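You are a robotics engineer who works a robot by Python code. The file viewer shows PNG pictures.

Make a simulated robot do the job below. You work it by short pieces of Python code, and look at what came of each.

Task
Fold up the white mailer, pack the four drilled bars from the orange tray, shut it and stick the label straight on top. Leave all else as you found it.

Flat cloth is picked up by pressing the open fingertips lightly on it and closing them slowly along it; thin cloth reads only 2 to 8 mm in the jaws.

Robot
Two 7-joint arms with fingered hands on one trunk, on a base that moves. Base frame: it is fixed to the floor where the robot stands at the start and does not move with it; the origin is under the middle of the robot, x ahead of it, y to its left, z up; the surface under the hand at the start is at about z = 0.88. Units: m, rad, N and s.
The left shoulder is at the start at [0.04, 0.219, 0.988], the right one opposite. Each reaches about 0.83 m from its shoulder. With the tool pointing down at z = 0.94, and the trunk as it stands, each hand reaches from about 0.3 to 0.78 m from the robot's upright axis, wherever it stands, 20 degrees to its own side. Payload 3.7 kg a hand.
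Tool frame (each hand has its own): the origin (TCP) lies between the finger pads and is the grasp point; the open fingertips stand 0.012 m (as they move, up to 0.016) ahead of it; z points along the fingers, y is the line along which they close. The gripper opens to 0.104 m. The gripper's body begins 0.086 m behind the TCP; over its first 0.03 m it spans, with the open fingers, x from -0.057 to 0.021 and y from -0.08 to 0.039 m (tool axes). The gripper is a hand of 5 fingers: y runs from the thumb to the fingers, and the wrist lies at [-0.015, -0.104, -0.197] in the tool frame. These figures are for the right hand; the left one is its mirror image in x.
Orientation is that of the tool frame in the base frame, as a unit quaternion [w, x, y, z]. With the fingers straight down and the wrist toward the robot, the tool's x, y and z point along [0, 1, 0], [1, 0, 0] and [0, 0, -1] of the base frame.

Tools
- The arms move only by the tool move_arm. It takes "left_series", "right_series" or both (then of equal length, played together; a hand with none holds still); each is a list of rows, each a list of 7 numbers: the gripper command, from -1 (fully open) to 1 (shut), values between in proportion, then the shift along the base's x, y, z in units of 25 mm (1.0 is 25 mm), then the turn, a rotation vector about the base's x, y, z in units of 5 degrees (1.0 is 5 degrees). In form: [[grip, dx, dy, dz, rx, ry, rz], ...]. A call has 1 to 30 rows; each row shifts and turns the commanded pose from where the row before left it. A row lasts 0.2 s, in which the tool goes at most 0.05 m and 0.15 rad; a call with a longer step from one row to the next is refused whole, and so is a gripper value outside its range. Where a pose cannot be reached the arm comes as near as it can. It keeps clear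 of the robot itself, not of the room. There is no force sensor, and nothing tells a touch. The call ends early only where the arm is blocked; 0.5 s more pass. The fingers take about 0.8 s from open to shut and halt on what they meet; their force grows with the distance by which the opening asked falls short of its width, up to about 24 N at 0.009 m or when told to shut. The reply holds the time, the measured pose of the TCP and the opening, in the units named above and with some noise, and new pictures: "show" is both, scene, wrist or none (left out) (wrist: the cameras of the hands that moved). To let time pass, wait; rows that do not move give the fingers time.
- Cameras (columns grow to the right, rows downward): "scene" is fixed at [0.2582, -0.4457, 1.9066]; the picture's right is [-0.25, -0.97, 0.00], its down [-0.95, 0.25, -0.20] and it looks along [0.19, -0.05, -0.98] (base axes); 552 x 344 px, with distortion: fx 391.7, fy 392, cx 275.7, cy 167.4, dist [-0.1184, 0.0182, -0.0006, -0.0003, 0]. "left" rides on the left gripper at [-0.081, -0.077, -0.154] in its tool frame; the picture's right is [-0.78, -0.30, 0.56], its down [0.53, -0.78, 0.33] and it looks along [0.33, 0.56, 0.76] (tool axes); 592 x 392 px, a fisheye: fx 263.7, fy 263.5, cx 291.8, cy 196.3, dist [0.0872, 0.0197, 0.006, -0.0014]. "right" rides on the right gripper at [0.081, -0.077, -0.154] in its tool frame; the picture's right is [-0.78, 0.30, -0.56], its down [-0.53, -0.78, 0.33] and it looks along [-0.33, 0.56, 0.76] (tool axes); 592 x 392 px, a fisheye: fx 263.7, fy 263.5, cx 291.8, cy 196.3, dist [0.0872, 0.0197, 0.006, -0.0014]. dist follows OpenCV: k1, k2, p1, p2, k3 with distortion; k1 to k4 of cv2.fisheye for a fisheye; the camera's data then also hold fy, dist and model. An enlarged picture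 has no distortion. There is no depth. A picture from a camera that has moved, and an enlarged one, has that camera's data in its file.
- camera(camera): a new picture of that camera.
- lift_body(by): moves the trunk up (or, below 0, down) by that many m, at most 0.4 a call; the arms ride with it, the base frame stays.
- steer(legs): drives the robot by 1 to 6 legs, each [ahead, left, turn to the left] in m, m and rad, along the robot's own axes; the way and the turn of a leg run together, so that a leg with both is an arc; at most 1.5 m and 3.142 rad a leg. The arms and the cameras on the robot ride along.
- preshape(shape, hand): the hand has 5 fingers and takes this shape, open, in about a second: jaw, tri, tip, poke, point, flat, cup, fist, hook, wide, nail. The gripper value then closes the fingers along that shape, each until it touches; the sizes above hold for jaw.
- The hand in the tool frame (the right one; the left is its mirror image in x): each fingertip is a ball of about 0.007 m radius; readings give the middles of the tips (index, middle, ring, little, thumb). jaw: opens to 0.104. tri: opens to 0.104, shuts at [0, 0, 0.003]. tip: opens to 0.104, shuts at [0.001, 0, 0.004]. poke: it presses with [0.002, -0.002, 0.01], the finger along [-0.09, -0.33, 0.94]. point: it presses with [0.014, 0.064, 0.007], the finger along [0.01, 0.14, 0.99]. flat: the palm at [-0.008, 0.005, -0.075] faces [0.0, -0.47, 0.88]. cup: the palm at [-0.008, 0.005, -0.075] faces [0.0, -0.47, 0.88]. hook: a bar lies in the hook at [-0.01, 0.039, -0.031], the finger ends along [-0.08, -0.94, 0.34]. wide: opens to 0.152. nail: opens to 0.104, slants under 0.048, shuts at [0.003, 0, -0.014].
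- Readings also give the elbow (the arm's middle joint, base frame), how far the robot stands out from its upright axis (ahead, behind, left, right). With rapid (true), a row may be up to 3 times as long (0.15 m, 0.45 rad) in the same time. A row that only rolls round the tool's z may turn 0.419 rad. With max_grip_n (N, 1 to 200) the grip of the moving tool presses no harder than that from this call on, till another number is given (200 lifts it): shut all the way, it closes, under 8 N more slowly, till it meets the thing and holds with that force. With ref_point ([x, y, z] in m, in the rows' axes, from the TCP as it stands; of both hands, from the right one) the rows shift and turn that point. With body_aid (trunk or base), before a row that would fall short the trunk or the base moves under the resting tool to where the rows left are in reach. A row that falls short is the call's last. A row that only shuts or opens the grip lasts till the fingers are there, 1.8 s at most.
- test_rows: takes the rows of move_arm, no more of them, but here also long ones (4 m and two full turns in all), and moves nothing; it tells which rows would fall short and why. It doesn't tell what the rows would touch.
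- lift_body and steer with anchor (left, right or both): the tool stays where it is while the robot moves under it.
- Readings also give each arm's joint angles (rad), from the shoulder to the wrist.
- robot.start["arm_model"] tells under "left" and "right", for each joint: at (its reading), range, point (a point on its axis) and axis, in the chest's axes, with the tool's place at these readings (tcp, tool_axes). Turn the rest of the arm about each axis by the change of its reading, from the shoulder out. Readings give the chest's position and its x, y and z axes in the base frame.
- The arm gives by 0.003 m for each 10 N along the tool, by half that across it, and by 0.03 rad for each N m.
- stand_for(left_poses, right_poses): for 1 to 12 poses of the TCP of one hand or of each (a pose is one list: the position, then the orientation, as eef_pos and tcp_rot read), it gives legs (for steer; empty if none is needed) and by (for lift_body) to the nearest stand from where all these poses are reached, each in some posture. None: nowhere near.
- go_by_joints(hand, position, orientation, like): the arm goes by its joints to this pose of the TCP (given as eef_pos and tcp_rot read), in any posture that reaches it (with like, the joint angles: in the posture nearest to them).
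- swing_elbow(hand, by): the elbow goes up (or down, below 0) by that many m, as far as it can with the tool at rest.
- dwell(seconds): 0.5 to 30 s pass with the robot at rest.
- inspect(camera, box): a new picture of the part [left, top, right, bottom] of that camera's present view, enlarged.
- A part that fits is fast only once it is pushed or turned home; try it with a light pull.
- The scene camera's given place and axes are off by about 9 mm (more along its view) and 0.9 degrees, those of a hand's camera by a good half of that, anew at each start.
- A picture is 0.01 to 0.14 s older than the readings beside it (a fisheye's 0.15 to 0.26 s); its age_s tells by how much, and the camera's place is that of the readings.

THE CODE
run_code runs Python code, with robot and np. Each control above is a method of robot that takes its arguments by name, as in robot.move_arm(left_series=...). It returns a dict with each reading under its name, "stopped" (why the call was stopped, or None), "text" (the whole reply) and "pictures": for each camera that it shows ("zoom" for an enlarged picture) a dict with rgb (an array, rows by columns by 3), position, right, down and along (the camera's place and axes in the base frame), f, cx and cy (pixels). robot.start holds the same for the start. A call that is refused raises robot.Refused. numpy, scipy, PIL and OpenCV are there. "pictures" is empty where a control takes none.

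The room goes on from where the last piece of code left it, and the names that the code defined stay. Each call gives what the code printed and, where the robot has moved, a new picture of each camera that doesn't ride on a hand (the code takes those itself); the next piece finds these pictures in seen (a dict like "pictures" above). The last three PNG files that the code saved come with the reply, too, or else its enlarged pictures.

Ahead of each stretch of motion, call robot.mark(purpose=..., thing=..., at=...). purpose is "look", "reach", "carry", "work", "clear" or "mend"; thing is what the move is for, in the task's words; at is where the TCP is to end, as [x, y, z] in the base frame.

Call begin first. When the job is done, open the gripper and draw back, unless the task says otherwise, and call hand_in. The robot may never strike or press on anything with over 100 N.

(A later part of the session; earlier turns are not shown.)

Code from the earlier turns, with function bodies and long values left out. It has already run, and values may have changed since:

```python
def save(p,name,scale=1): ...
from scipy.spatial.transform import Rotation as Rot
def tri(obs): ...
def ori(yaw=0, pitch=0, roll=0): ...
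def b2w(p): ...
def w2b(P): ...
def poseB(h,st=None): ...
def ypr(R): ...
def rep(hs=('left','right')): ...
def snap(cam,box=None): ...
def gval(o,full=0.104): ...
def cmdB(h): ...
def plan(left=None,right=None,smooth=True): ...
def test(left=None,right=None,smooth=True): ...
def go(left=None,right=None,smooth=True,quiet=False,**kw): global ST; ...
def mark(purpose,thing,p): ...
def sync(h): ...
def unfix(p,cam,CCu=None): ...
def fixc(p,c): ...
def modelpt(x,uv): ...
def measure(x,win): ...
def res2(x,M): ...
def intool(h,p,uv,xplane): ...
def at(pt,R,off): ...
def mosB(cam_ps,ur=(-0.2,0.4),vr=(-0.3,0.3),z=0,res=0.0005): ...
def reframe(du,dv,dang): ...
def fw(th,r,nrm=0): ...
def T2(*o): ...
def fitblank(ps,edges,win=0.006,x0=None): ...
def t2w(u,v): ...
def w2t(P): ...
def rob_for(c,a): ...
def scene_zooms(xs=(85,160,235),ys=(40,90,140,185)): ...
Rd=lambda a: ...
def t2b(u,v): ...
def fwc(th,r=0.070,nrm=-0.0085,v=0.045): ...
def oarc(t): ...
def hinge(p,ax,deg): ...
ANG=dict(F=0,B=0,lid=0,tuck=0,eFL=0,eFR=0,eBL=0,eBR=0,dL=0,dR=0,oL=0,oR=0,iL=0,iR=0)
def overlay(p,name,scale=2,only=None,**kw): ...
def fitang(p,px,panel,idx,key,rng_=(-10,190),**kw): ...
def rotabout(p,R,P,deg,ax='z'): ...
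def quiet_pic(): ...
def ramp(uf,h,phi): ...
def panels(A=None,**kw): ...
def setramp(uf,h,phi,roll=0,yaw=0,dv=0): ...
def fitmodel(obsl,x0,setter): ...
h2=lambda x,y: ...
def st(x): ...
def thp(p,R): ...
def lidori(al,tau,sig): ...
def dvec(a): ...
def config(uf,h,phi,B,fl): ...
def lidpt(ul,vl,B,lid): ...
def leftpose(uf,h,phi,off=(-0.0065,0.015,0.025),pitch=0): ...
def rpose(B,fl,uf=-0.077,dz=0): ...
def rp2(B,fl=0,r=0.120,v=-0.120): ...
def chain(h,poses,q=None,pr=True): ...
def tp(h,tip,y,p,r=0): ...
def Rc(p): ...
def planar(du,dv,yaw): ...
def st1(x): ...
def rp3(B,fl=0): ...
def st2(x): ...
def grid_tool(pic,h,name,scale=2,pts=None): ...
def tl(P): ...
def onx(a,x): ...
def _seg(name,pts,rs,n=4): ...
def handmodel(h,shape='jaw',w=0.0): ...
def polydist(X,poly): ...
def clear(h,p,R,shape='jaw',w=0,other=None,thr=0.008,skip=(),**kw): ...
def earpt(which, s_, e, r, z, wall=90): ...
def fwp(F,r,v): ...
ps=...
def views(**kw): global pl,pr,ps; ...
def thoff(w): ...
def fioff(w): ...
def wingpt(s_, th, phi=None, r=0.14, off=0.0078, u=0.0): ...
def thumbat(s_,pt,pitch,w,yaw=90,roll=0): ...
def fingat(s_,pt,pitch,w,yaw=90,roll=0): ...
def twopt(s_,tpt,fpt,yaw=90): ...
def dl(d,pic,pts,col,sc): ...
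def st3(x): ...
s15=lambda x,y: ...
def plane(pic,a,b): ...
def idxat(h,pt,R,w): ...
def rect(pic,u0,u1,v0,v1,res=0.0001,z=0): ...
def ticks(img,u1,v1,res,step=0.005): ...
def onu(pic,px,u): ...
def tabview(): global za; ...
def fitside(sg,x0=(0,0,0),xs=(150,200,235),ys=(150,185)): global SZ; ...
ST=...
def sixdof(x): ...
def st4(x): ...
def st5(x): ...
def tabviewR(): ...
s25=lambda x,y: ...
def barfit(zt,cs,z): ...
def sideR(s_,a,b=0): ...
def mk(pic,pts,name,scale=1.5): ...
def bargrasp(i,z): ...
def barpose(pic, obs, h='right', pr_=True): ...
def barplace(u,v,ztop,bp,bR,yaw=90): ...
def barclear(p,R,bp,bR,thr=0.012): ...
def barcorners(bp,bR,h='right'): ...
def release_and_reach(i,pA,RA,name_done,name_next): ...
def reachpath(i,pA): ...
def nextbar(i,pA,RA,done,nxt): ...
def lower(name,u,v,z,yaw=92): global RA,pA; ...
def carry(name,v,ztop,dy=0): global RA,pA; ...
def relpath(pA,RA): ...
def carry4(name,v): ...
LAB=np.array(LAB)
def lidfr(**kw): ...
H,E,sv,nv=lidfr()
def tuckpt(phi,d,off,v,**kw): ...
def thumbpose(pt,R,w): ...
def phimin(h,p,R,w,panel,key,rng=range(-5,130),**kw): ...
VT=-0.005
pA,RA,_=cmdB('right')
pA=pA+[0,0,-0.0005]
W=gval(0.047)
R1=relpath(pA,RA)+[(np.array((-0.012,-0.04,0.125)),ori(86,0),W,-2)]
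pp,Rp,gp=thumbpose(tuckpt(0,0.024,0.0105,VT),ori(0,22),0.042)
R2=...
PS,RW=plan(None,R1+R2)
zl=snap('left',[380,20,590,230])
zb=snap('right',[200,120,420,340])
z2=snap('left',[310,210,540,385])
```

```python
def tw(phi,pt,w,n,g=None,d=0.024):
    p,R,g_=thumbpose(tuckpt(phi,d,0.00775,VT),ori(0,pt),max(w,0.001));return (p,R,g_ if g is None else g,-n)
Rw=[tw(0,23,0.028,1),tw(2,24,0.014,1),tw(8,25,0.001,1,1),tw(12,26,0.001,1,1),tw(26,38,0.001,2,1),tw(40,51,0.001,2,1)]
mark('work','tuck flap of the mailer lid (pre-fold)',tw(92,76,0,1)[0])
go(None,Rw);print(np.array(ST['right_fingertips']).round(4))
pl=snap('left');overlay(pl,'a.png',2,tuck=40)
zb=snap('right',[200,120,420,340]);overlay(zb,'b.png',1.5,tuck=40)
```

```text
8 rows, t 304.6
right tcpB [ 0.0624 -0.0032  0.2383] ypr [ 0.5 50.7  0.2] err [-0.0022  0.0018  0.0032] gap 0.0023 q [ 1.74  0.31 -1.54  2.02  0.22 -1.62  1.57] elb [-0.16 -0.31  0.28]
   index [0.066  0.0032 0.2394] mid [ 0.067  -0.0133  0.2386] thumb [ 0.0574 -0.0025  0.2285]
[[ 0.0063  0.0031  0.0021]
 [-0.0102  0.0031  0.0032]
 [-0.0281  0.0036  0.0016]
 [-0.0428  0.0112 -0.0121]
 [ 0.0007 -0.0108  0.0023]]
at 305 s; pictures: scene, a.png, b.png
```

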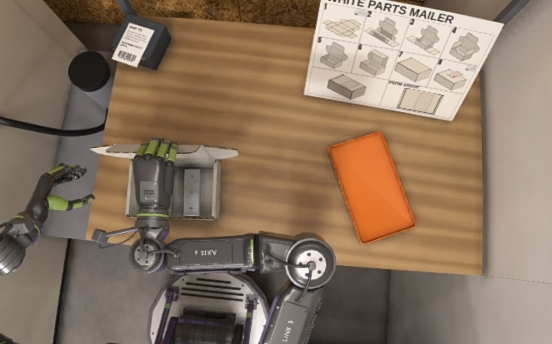

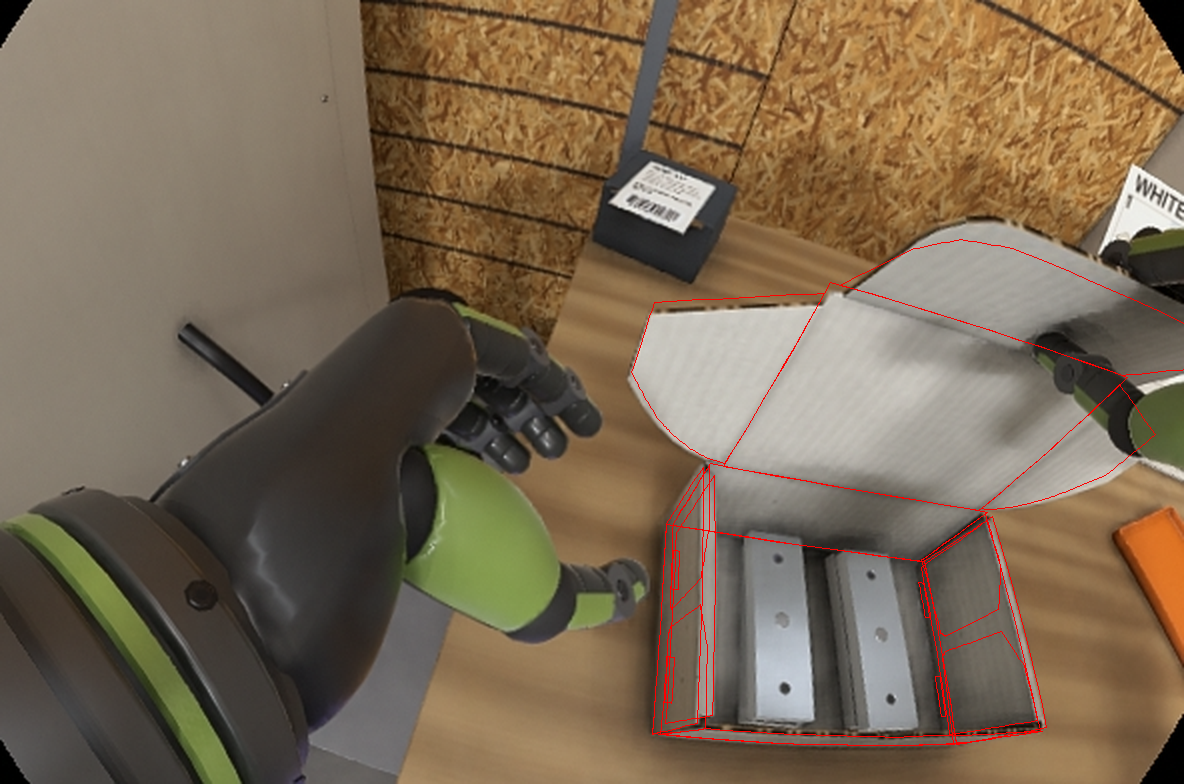

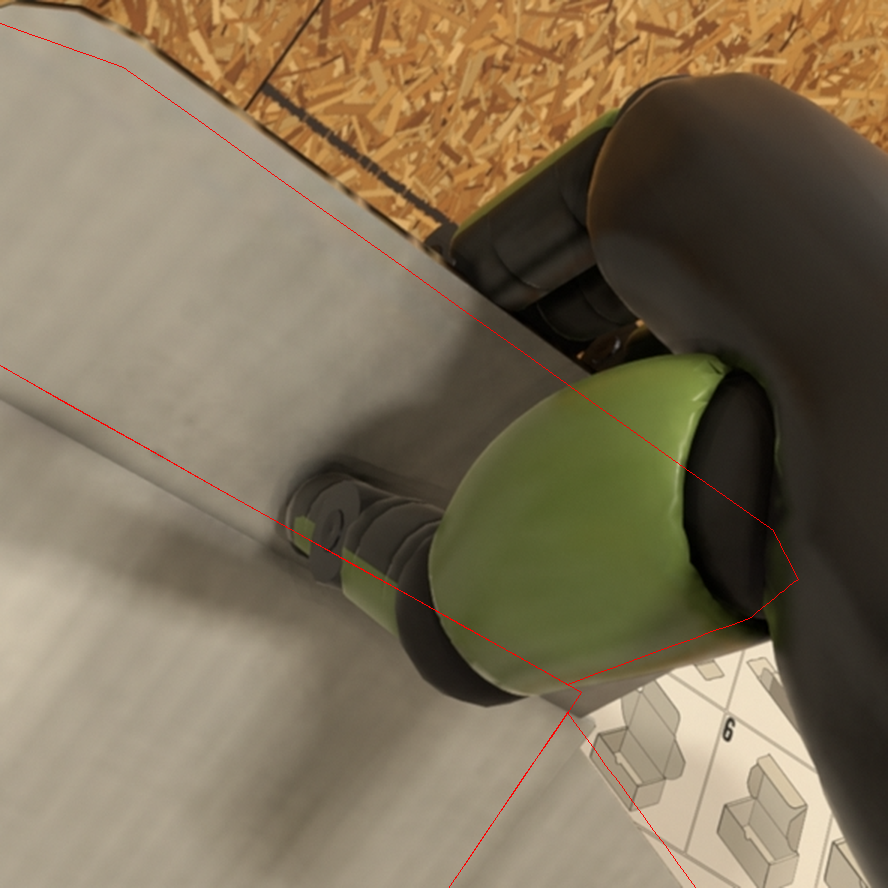

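```python
def tw2(phi,pt,n,d=0.024):
    p,R,g=thumbpose(tuckpt(phi,d,0.00775,VT),ori(0,pt),0.001);return (p+0.003*R[:,1]+[0.001,0,-0.002],R,1,-n)
Rw=[tw2(43,62,2),tw2(58,73,2),tw2(75,77,2),tw2(92,78,2)]
for w in Rw: print(w[0],clear('right',w[0],w[1],'jaw',0.001,skip=('tuck',),thr=0.02,other=('left',)+poseB('left')+('jaw',0.05)))
r=test(None,Rw)
go(None,Rw);print(np.array(ST['right_fingertips']).round(4))
pl=snap('left');overlay(pl,'a.png',2,tuck=90)
zb=snap('right',[200,120,420,340]);overlay(zb,'b.png',1.5,tuck=90)
```

```text
[ 0.0647 -0.005   0.235 ] thumb/lid:16(z226) | other cam-cam 91
[ 0.0596 -0.005   0.2293] thumb/lid:16(z220) | other cam-thumb 82
[ 0.0576 -0.005   0.222 ] index/lid:17(z228) middle/lid:17(z228) thumb/lid:16(z213) | other cam-thumb 79
[ 0.0584 -0.005   0.2146] index/lid:13(z221) middle/lid:13(z221) ring/lid:17(z223) thumb/lid:14(z206) | other cam-thumb 78
8 rows: every row is in reach
right fingertips at the last pose, as now bent (base frame): [[0.513, -0.256, 1.1], [0.51, -0.273, 1.1], [0.504, -0.289, 1.1], [0.489, -0.3, 1.111], [0.509, -0.261, 1.086]]
8 rows, t 306.6
right tcpB [ 0.0559 -0.0034  0.2212] ypr [ 0.3 78.5 -0.4] err [-0.0025  0.0016  0.0066] gap 0.0004 q [ 1.63  0.26 -1.87  2.01 -0.48 -1.77  1.79] elb [-0.15 -0.3   0.24]
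   index [0.0593 0.0046 0.2235] mid [ 0.0594 -0.0162  0.2245] thumb [ 0.0559 -0.0032  0.2124]
[[ 0.0079  0.003   0.0029]
 [-0.0129  0.0038  0.0028]
 [-0.0269  0.003   0.0007]
 [-0.0431  0.0083 -0.0121]
 [ 0.0002 -0.0086  0.0018]]
at 307 s; pictures: scene, a.png, b.png
```

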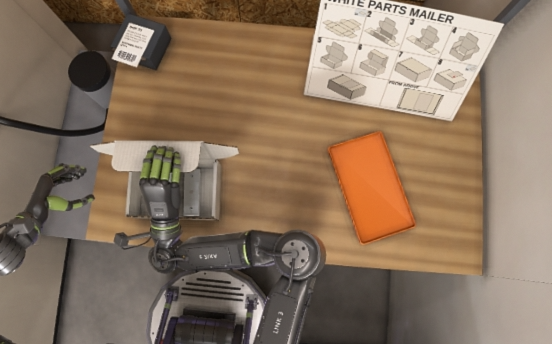

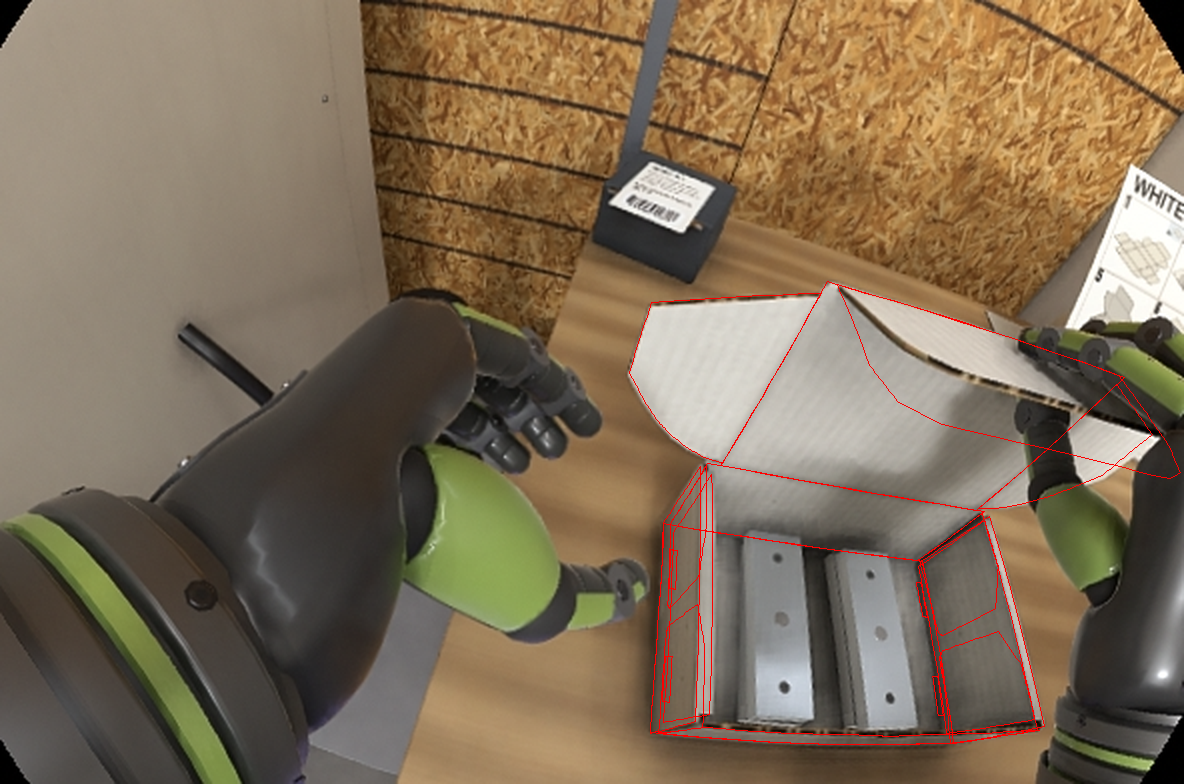

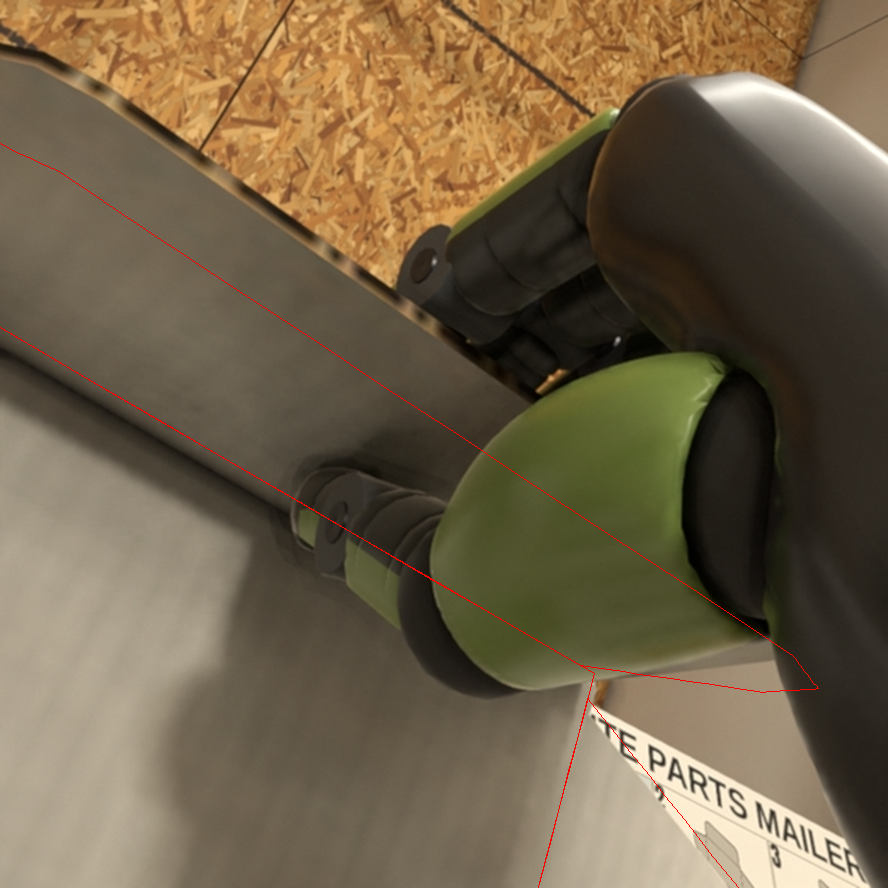

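```python
def flappt(s_,phi,d,off,sl,**kw):
    H,E,s,n=lidfr(**kw);f=np.radians(phi);o=np.array([0,s_,0.]);t=o*np.cos(f)+n*np.sin(f);m=n*np.cos(f)-o*np.sin(f);return H+sl*s+0.0974*o+d*t+off*m
HN={1:'left',-1:'right'}
def fw(s_,phi,a,w,n,g=None,d=0.024,off=0.00775,b=10,sl=0.09,dy=0):
    p,R,g_=thumbpose(flappt(s_,phi,d,off,sl),sideR(s_,a,b),max(w,0.001));return (p+dy*R[:,1],R,g_ if g is None else g,-n if n else 0.035)
ANG['tuck']=48
for s_ in (1,-1):
    h=HN[s_];ws=[fw(s_,0,70,0.044,1,off=0.011),fw(s_,0,68,0.014,1),fw(s_,4,64,0,1),fw(s_,25,43,0,1),fw(s_,45,24,0,1),fw(s_,75,21,0,1)]
    chain(h,[w[:2] for w in ws])
    for w,phi in zip(ws,(0,0,4,25,45,75)): print('   ',clear(h,w[0],w[1],'jaw',max(0,0.104*(1-w[2])/2),dL=phi,dR=phi,thr=0.012,other=(HN[-s_],w[0]*[1,-1,1],np.diag([1,-1,1])@w[1]@np.diag([-1,1,1]),'jaw',0)))
print(ST['right_joint angles'])
```

```text
[0.095 0.134 0.169] [ 0.87  1.1  -0.85  2.03  0.58 -0.45  2.21] e 0.0001 m 0.48 wr [-0.07  0.28  0.19] elb [-0.27  0.49  0.14] cam [-0.02  0.24  0.28]
[0.084 0.13  0.169] [ 0.8   1.09 -0.79  2.1   0.48 -0.54  2.29] e 0.0000 m 0.41 wr [-0.09  0.27  0.19] elb [-0.27  0.49  0.13] cam [-0.04  0.23  0.28]
[0.076 0.127 0.169] [ 0.75  1.06 -0.73  2.18  0.36 -0.67  2.37] e 0.0001 m 0.34 wr [-0.1   0.26  0.19] elb [-0.27  0.49  0.12] cam [-0.05  0.22  0.28]
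[0.065 0.124 0.17 ] [ 0.71  0.8  -0.74  2.34 -0.04 -1.31  2.5 ] e 0.0000 m 0.18 wr [-0.15  0.18  0.19] elb [-0.24  0.43  0.06] cam [-0.09  0.16  0.28]
[0.057 0.117 0.17 ] [ 0.79  0.51 -0.89  2.3  -0.39 -1.79  2.47] e 0.0001 m 0.21 wr [-0.16  0.1   0.19] elb [-0.2   0.35  0.04] cam [-0.1   0.1   0.28]
[0.054 0.105 0.17 ] [ 0.82  0.43 -0.94  2.26 -0.47 -1.88  2.46] e 0.0000 m 0.13 wr [-0.17  0.08  0.19] elb [-0.19  0.33  0.04] cam [-0.1   0.08  0.28]
    thumb/dL:4(z169) | other thumb-thumb 237
    index/dL:9(z183) middle/dL:10(z165) ring/dL:9(z147) little/dL:6(z130) thumb/dL:0(z169) | other thumb-thumb 231
    index/dL:-1(z175) middle/dL:-1(z158) ring/dL:-1(z143) little/dL:-6(z129) thumb/dL:0(z169) | other thumb-thumb 227
    index/dL:-1(z175) middle/dL:-1(z158) ring/dL:-1(z143) little/dL:-6(z130) thumb/dL:0(z169) | other thumb-thumb 217
    index/dL:-1(z176) middle/dL:-1(z159) ring/dL:-2(z144) little/dL:-6(z130) thumb/dL:0(z170) | other wrist-wrist 105
    index/dL:-0(z176) middle/dL:0(z159) ring/dL:2(z144) little/dL:5(z131) thumb/dL:0(z170) | other wrist-wrist 56
[ 0.095 -0.134  0.169] [ 1.44  0.99 -1.53  1.87  0.28 -0.25  2.69] e 0.0001 m 0.31 wr [-0.07 -0.28  0.19] elb [-0.29 -0.48  0.21] cam [-0.02 -0.24  0.28]
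[ 0.084 -0.13   0.169] [ 1.39  1.01 -1.48  1.95  0.23 -0.34  2.72] e 0.0000 m 0.29 wr [-0.09 -0.27  0.19] elb [-0.29 -0.48  0.2 ] cam [-0.04 -0.23  0.28]
[ 0.076 -0.127  0.169] [ 1.33  1.01 -1.42  2.03  0.18 -0.49  2.76] e 0.0000 m 0.25 wr [-0.1  -0.26  0.19] elb [-0.29 -0.48  0.19] cam [-0.05 -0.22  0.28]
[ 0.065 -0.124  0.17 ] [ 1.25  0.85 -1.35  2.21  0.01 -1.17  2.87] e 0.0000 m 0.14 wr [-0.15 -0.18  0.19] elb [-0.26 -0.45  0.16] cam [-0.09 -0.16  0.28]
[ 0.057 -0.117  0.17 ] [ 1.24  0.58 -1.38  2.2  -0.1  -1.75  2.89] e 0.0001 m 0.11 wr [-0.16 -0.1   0.19] elb [-0.21 -0.39  0.15] cam [-0.1  -0.1   0.28]
[ 0.054 -0.105  0.17 ] [ 1.25  0.5  -1.39  2.17 -0.12 -1.85  2.89] e 0.0000 m 0.11 wr [-0.17 -0.08  0.19] elb [-0.19 -0.37  0.14] cam [-0.1  -0.08  0.28]
    thumb/dR:4(z169) | other thumb-thumb 237
    index/dR:9(z183) middle/dR:10(z165) ring/dR:9(z147) little/dR:6(z130) thumb/dR:0(z169) | other thumb-thumb 231
    index/dR:-1(z175) middle/dR:-1(z158) ring/dR:-1(z143) little/dR:-6(z129) thumb/dR:0(z169) | other thumb-thumb 227
    index/dR:-1(z175) middle/dR:-1(z158) ring/dR:-1(z143) little/dR:-6(z130) thumb/dR:0(z169) | other thumb-thumb 217
    index/dR:-1(z176) middle/dR:-1(z159) ring/dR:-2(z144) little/dR:-6(z130) thumb/dR:0(z170) | other wrist-wrist 105
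    index/dR:-0(z176) middle/dR:0(z159) ring/dR:2(z144) little/dR:5(z131) thumb/dR:0(z170) | other wrist-wrist 56
[1.634, 0.264, -1.874, 2.009, -0.482, -1.768, 1.789]
at 307 s; pictures: none, as the robot has not moved
```

```python
def fw(s_,phi,a,w,n,g=None,d=0.024,off=0.00775,b=18,sl=0.088,dy=0):
    p,R,g_=thumbpose(flappt(s_,phi,d,off,sl),sideR(s_,a,b),max(w,0.001));return (p+dy*R[:,1],R,g_ if g is None else g,-n if n else 0.035)
p,R,g=cmdB('right')
Ra=[(p+[0.001,0,-0.007],R,1,-2)]
pu,Ru,gu=thumbpose(tuckpt(52,0.026,0.014,VT),ori(0,66),0.036)
Rb=[(p+[0.001,0,-0.003],R,gval(0.014),-1),(pu,Ru,gu,-2),(pu-0.03*Ru[:,2],Ru,gval(0.044),-1),(pu-0.075*Ru[:,2]+[0,-0.012,-0.002],ori(0,62,4),gval(0.046),-2)]
def flapapproach(s_):
    e=fw(s_,0,70,0.046,2,off=0.011);R=e[1]
    return [(e[0]-0.075*R[:,2]+[-0.004,0,0],R,gval(0.052),0.035),(e[0]-0.03*R[:,2]+[-0.002,0,0],R,gval(0.05),-2),e]
Rmid=Rot.from_matrix([Rb[-1][1],sideR(-1,70,18)]);from scipy.spatial.transform import Slerp
Rm=Slerp([0,1],Rmid)
Rc_=[(np.array((-0.005,-0.10,0.27)),Rm(0.35).as_matrix(),gval(0.05),0.04),(np.array((0.02,-0.2,0.225)),Rm(0.75).as_matrix(),gval(0.052),0.04)]+flapapproach(-1)
fa=flapapproach(1)
Lc=[(np.array((0.02,0.205,0.18)),sideR(1,68,30),gval(0.052),-8)]+[fa[0][:3]+(-6,)]+fa[1:]
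PS,RW=plan(None,Ra+Rb+Rc_)
for b in PS['right']: print(b[0],ypr(b[1]).round(0),clear('right',b[0],b[1],'jaw',0.104*(1-b[2])/2,thr=0.012))
PS,RW=plan(Lc,None)
for b in PS['left']: print(b[0],ypr(b[1]).round(0),clear('left',b[0],b[1],'jaw',0.104*(1-b[2])/2,thr=0.012))
r=test(Lc,Ra+Rb+Rc_)
```

```text
[ 0.0591 -0.005   0.209 ] [-0. 78.  0.] index/lid:10(z215) middle/lid:10(z215) index/tuck:3(z230) middle/tuck:2(z230) ring/tuck:4(z231) little/tuck:11(z221)
[ 0.0594 -0.005   0.2076] [-0. 78.  0.] index/lid:10(z214) middle/lid:10(z214) index/tuck:4(z229) middle/tuck:3(z229) ring/tuck:5(z229)
[ 0.0594 -0.005   0.2112] [-0. 78.  0.] index/tuck:-4(z224) middle/tuck:-4(z224) ring/tuck:-3(z225) little/tuck:5(z229)
[ 0.0602 -0.005   0.2239] [-0. 73.  0.] index/tuck:-7(z266) middle/tuck:-6(z266) ring/tuck:-8(z266) little/tuck:-9(z259)
[ 0.0612 -0.005   0.2419] [-0. 67.  0.] little/tuck:12(z285) thumb/tuck:9(z217)
[ 0.0377 -0.005   0.2544] [-0. 66.  0.] 
[ 0.0114 -0.0078  0.2648] [ 0. 64.  2.] 
[-0.0067 -0.0154  0.2719] [ 0. 62.  4.] 
[-0.0072 -0.0272  0.272 ] [ 1. 59.  9.] 
[-0.0068 -0.0468  0.2717] [ 3. 56. 15.] 
[-0.0061 -0.0703  0.2711] [ 4. 53. 21.] 
[-0.0053 -0.0938  0.2703] [ 4. 50. 27.] 
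[-0.0037 -0.1167  0.2677] [ 5. 46. 33.] 
[-0.0001 -0.1442  0.2599] [ 5. 43. 39.] 
[ 0.0054 -0.171   0.2488] [ 4. 39. 45.] 
[ 0.0123 -0.1915  0.2364] [ 3. 34. 51.] 
[ 0.0202 -0.2     0.2247] [ 1. 29. 57.] 
[ 0.0345 -0.2008  0.2128] [-3. 22. 62.] 
[ 0.0536 -0.2014  0.2004] [-10.  13.  68.] 
[ 0.0684 -0.2014  0.1903] [-20.   0.  72.] 
[ 0.0772 -0.1836  0.1829] [-20.   0.  72.] 
[ 0.0843 -0.1606  0.1769] [-20.   0.  72.] 
[ 0.0906 -0.1461  0.1719] [-20.   0.  72.] thumb/dR:10(z171)
[ 0.0958 -0.1345  0.1679] [-20.   0.  72.] thumb/dR:4(z167)
[-0.007   0.1839  0.1628] [ 25.  -0. -47.] 
[-0.0047  0.1889  0.1656] [ 24.  -0. -49.] 
[-0.0017  0.1934  0.1682] [ 24.  -0. -51.] 
[0.0018 0.1973 0.1708] [ 24.  -0. -52.] 
[0.0059 0.2005 0.1732] [ 23.  -0. -54.] 
[0.0103 0.2029 0.1756] [ 23.  -0. -56.] 
[0.0151 0.2045 0.1778] [ 22.  -0. -58.] 
[0.02  0.205 0.18 ] [ 22.  -0. -60.] 
[0.0259 0.2049 0.1823] [ 22.  -0. -62.] 
[0.0331 0.2047 0.1847] [ 21.  -0. -64.] 
[0.0413 0.2043 0.1871] [ 21.  -0. -66.] 
[0.0501 0.2036 0.1891] [ 21.  -0. -68.] 
[0.0589 0.2027 0.1906] [ 20.  -0. -70.] 
[0.0674 0.2015 0.1911] [ 20.   0. -72.] 
[0.076  0.1851 0.1855] [ 20.   0. -72.] 
[0.084  0.1613 0.1772] [ 20.   0. -72.] 
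[0.0905 0.1464 0.172 ] [ 20.   0. -72.] thumb/dL:10(z171)
[0.0958 0.1345 0.1679] [ 20.   0. -72.] thumb/dL:4(z167)
24 rows: every row is in reach
left fingertips at the last pose, as now bent (base frame): [[0.613, -0.141, 1.054], [0.614, -0.135, 1.038], [0.613, -0.126, 1.023], [0.614, -0.11, 1.014], [0.549, -0.143, 1.049]]
right fingertips at the last pose, as now bent (base frame): [[0.517, -0.394, 1.056], [0.515, -0.399, 1.038], [0.509, -0.405, 1.024], [0.504, -0.421, 1.013], [0.506, -0.389, 1.05]]
at 307 s; pictures: scene
```

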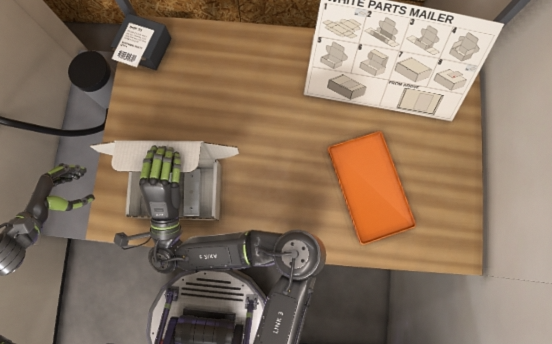

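```python
go(None,Ra,quiet=True);rep(('right',))
mark('clear','tuck flap of the mailer lid',Rb[-1][0]);go(None,Rb,quiet=True)
pl=snap('left');overlay(pl,'c.png',2,tuck=48)
```

```text
right tcpB [ 0.0563 -0.0044  0.2156] ypr [ 0.4 78.9 -0.2] err [-0.0031  0.0006  0.008 ] gap 0.0003 q [ 1.62  0.26 -1.88  2.   -0.5  -1.77  1.8 ] elb [-0.15 -0.3   0.24]
   index [0.0596 0.0035 0.218 ] mid [ 0.0602 -0.016   0.219 ] thumb [ 0.0564 -0.0042  0.2068]
at 309 s; pictures: scene, c.png
```

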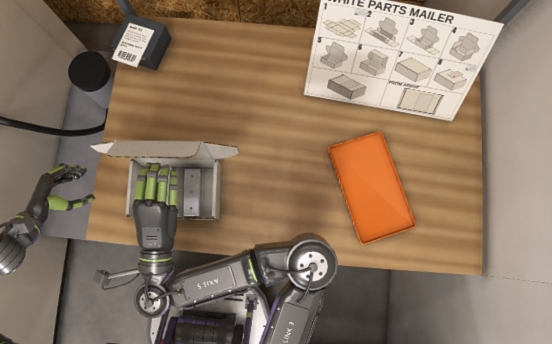

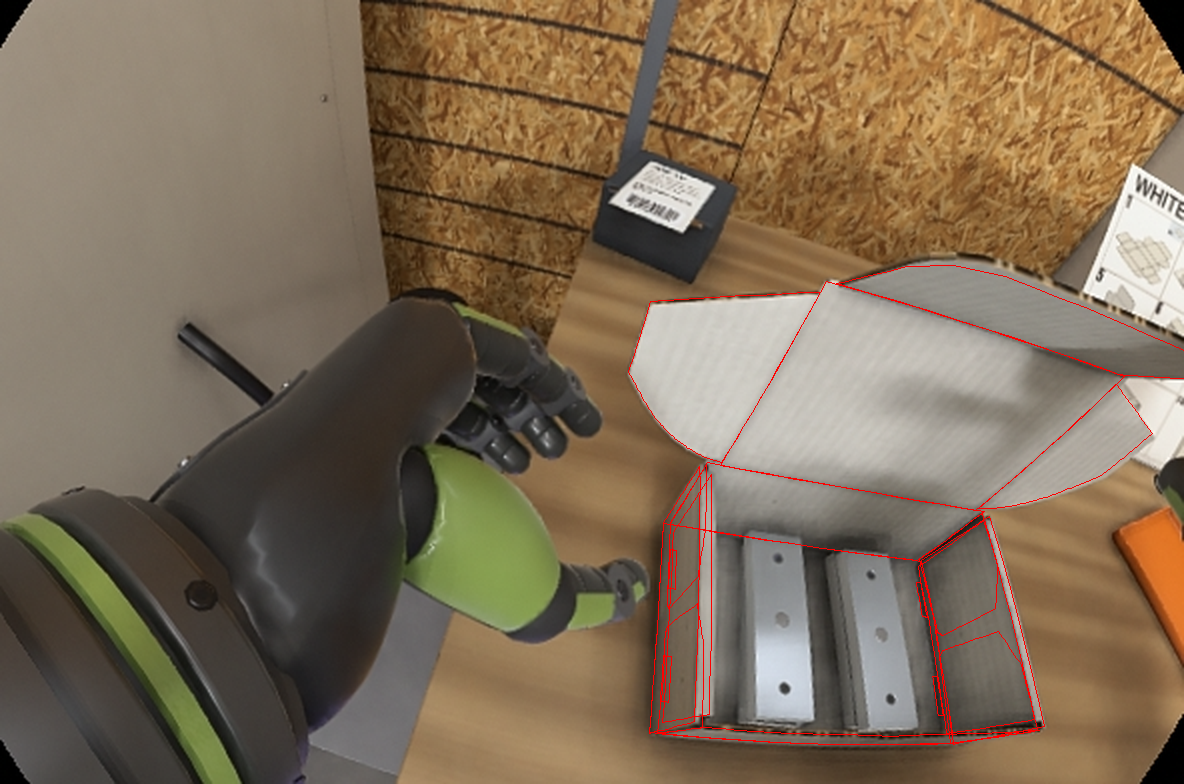

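```python
ANG['tuck']=46
mark('reach','dust flaps of the mailer lid',Rc_[-1][0]);go(Lc,Rc_)
views()
```

```text
18 rows, t 313.8
left tcpB [0.0959 0.1372 0.1679] ypr [ 19.7   0.6 -71.9] err [ 0.0001  0.0027 -0.    ] gap 0.0463 q [ 0.96  1.12 -0.87  2.04  0.78 -0.59  2.  ] elb [-0.27  0.49  0.15]
   index [0.1259 0.1422 0.1721] mid [0.1244 0.1475 0.1558] thumb [0.0678 0.1236 0.1667]
right tcpB [ 0.0955 -0.1352  0.1687] ypr [-19.8   0.1  71.9] err [-0.0002 -0.0007  0.0008] gap 0.0462 q [ 1.23  0.94 -1.16  1.88  0.89 -0.5   1.92] elb [-0.28 -0.48  0.17]
   index [ 0.1256 -0.1398  0.174 ] mid [ 0.1239 -0.1446  0.1567] thumb [ 0.0666 -0.1213  0.1681]
at 314 s; pictures: scene, l0.png, r0.png, s0.png
```

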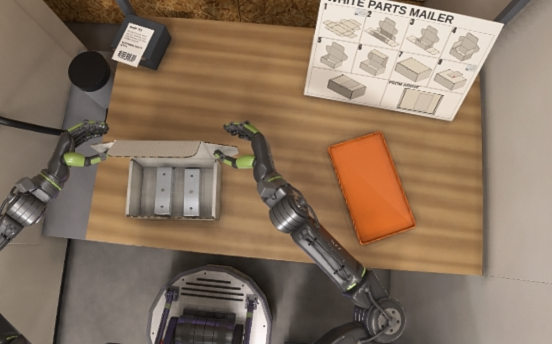

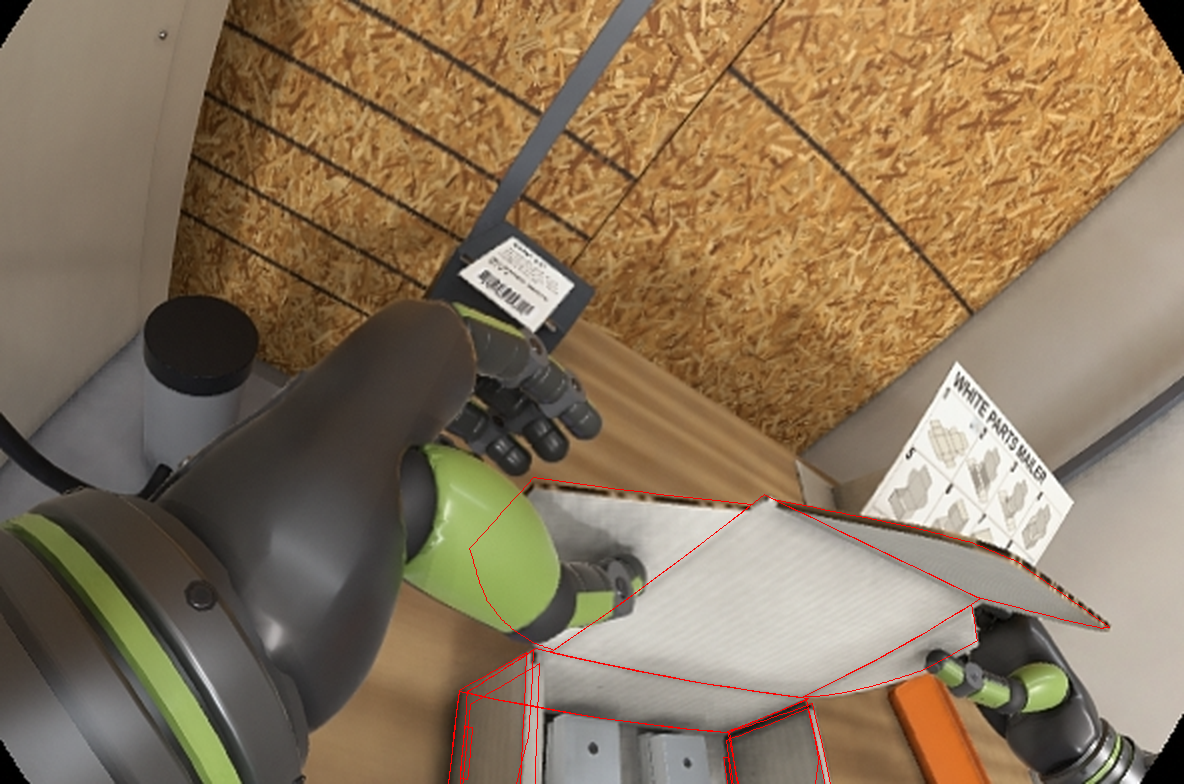

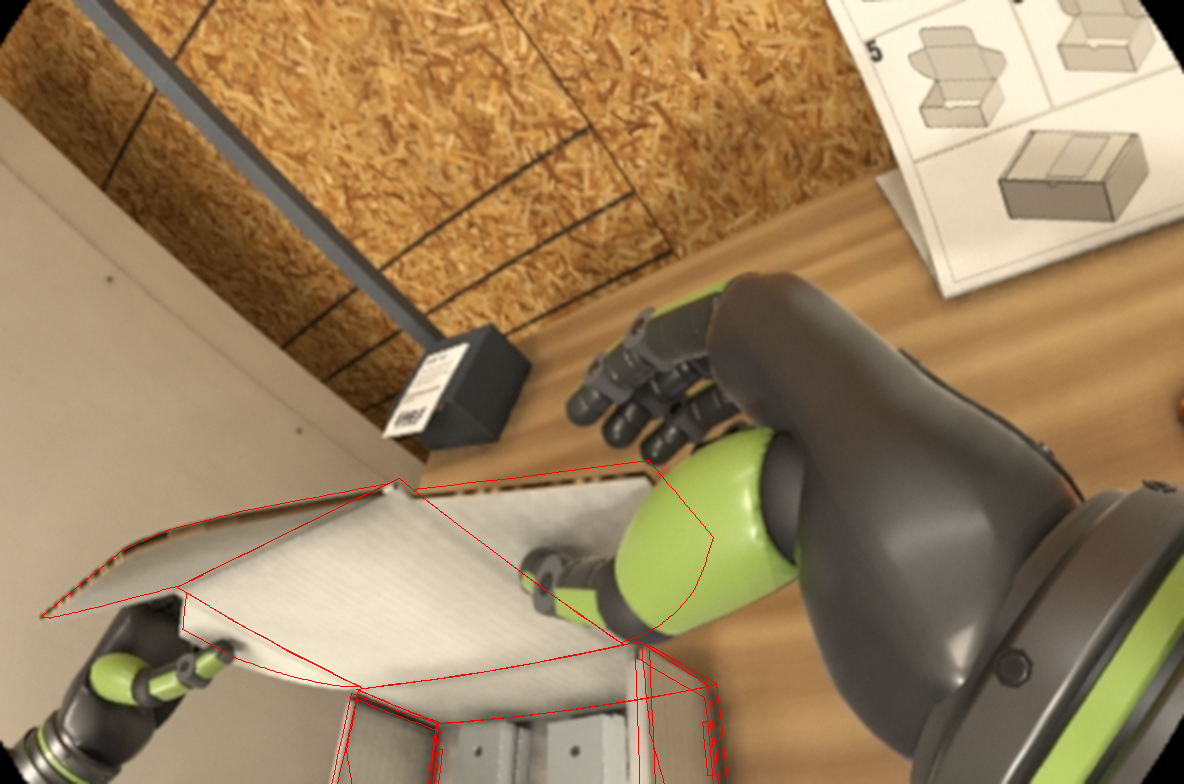

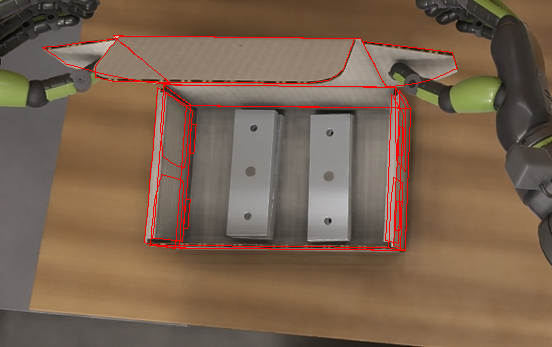

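```python
def flapseq(s_): return [fw(s_,0,69,0.030,1),fw(s_,0,68,0.016,1),fw(s_,2,66,0.001,1,1,dy=0.001),fw(s_,4,63,0.001,1,1,dy=0.002),fw(s_,16,51,0.001,2,1,dy=0.003),fw(s_,29,38,0.001,2,1,dy=0.003)]
def flapseq2(s_): return [fw(s_,43,25,0.001,2,1,dy=0.003),fw(s_,60,22,0.001,2,1,dy=0.004),fw(s_,80,22,0.001,2,1,dy=0.005)]
r=test(flapseq(1)+flapseq2(1),flapseq(-1)+flapseq2(-1))
mark('work','dust flaps of the mailer lid (pre-fold)',flapseq2(-1)[-1][0])
go(flapseq(1),flapseq(-1));print(np.array(ST['left_fingertips']).round(4),np.array(ST['right_fingertips']).round(4))
views(dL=29,dR=29)
```

```text
14 rows: every row is in reach
left fingertips at the last pose, as now bent (base frame): [[0.559, -0.133, 1.056], [0.555, -0.13, 1.039], [0.548, -0.124, 1.025], [0.536, -0.114, 1.015], [0.52, -0.18, 1.05]]
right fingertips at the last pose, as now bent (base frame): [[0.49, -0.388, 1.056], [0.485, -0.389, 1.04], [0.476, -0.391, 1.025], [0.461, -0.394, 1.015], [0.48, -0.328, 1.051]]
8 rows, t 316.0
left tcpB [0.0636 0.1258 0.1679] ypr [ 50.7   1.3 -72.1] err [-0.0016  0.0007 -0.0005] gap 0.0 q [ 0.92  0.79 -0.86  2.34  0.08 -1.56  2.48] elb [-0.21  0.42  0.09]
   index [0.069  0.1235 0.1749] mid [0.0655 0.1288 0.1545] thumb [0.0587 0.1167 0.167 ]
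right tcpB [ 0.0658 -0.1222  0.1696] ypr [-51.1   0.6  71.9] err [0.0006 0.0029 0.0012] gap 0.0002 q [ 1.07  0.68 -1.03  2.22  0.13 -1.44  2.51] elb [-0.24 -0.42  0.11]
   index [ 0.0724 -0.1213  0.175 ] mid [ 0.0683 -0.1269  0.1578] thumb [ 0.062  -0.1141  0.1677]
[[-0.0084  0.0015  0.0032]
 [ 0.0129  0.0034  0.0038]
 [ 0.0269  0.0056  0.0005]
 [ 0.0433  0.0148 -0.0133]
 [ 0.0003 -0.0102  0.0019]] [[ 0.0069  0.0034  0.0038]
 [-0.0115  0.0052  0.0027]
 [-0.0281  0.0063  0.0005]
 [-0.0434  0.0143 -0.0122]
 [-0.0011 -0.0087  0.0025]]
at 316 s; pictures: scene, l0.png, r0.png, s0.png
```

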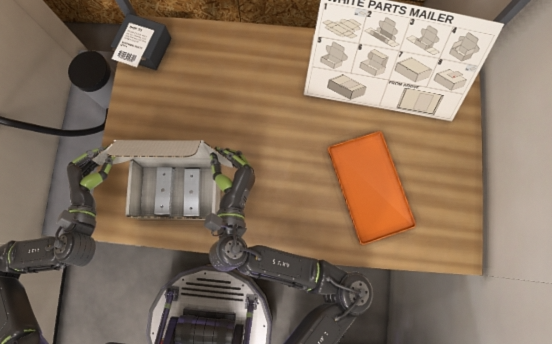

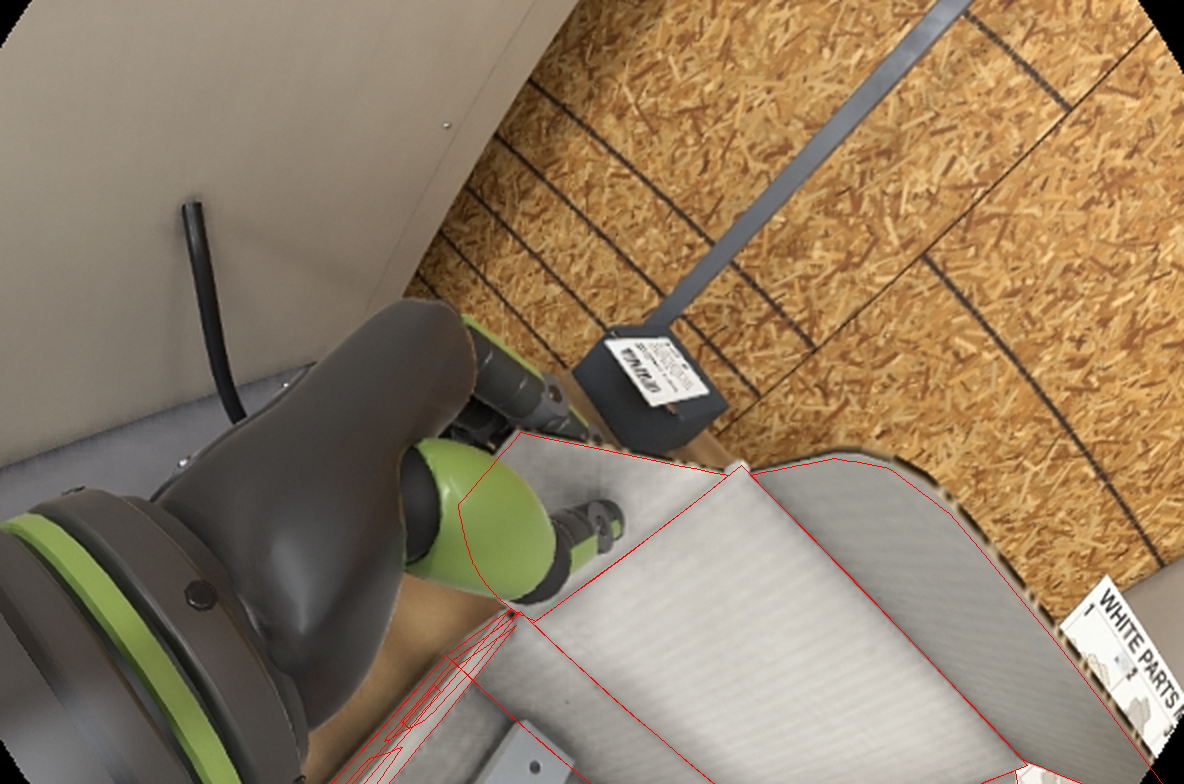

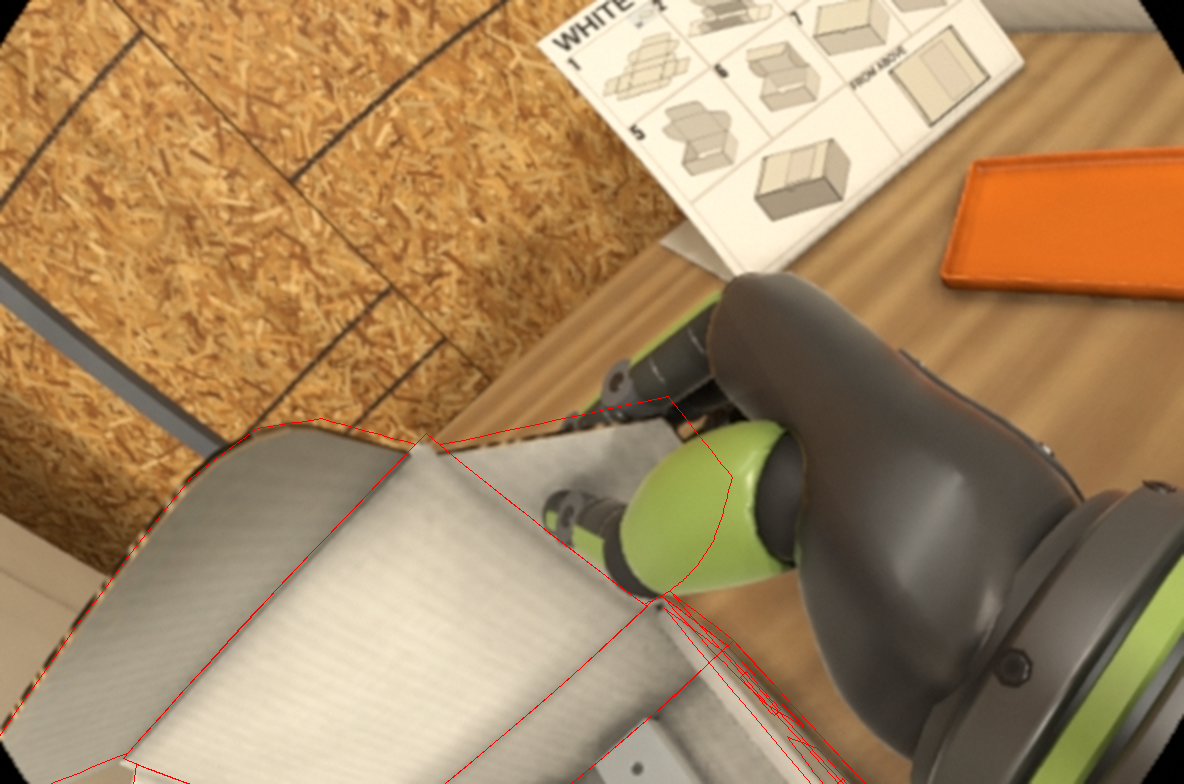

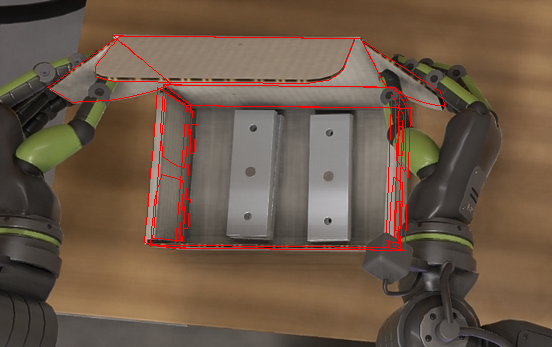

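```python
best=[]
for a in [(191,205),(205,300),(222,375),(238,418)]:
    c=[(tri([(pl,h2(*a)),(ps,b)])) for b in [(x,np.interp(x,[-60,0,30,60,85,100,106],[108,121,127,131,132,130,124])) for x in range(-60,106,2)]]
    X,e=min(c,key=lambda t:t[1][0]);print(a,w2b(X),e[0])
go(flapseq2(1),flapseq2(-1));print(np.array(ST['left_fingertips']).round(4),np.array(ST['right_fingertips']).round(4))
views(dL=78,dR=78)
```

```text
(191, 205) [ 0.2434  0.6715 -0.121 ] 0.0003963521491546121
(205, 300) [ 0.2523  0.6156 -0.2326] 7.220754586985169e-05
(222, 375) [ 0.2706  0.5708 -0.3472] 0.0014155403845138156
(238, 418) [ 0.2893  0.5394 -0.4243] 0.0004614545054663276
6 rows, t 317.7
left tcpB [0.0551 0.1118 0.1689] ypr [ 68.1   0.4 -72.2] err [-0.0013  0.0047  0.    ] gap 0.0006 q [ 0.99  0.51 -1.    2.28 -0.2  -2.    2.5 ] elb [-0.16  0.34  0.08]
   index [0.0624 0.1142 0.1758] mid [0.0564 0.1145 0.1596] thumb [0.0544 0.1035 0.1698]
right tcpB [ 0.057  -0.1085  0.1701] ypr [-67.7   1.   72. ] err [ 0.0006 -0.0015  0.0012] gap 0.0002 q [ 1.12  0.43 -1.13  2.17 -0.1  -1.89  2.58] elb [-0.2  -0.35  0.11]
   index [ 0.0632 -0.1105  0.1731] mid [ 0.0569 -0.1144  0.1598] thumb [ 0.0558 -0.0995  0.167 ]
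[[-0.0084  0.0049  0.0035]
 [ 0.0088  0.003   0.0031]
 [ 0.0268  0.0035 -0.0012]
 [ 0.0415  0.0118 -0.0137]
 [-0.0016 -0.008   0.002 ]] [[ 0.0044  0.0041  0.0039]
 [-0.0105  0.0054  0.0011]
 [-0.0267  0.004  -0.0005]
 [-0.0434  0.0143 -0.0122]
 [-0.0022 -0.0088  0.003 ]]
at 318 s; pictures: scene, l0.png, r0.png, s0.png
```

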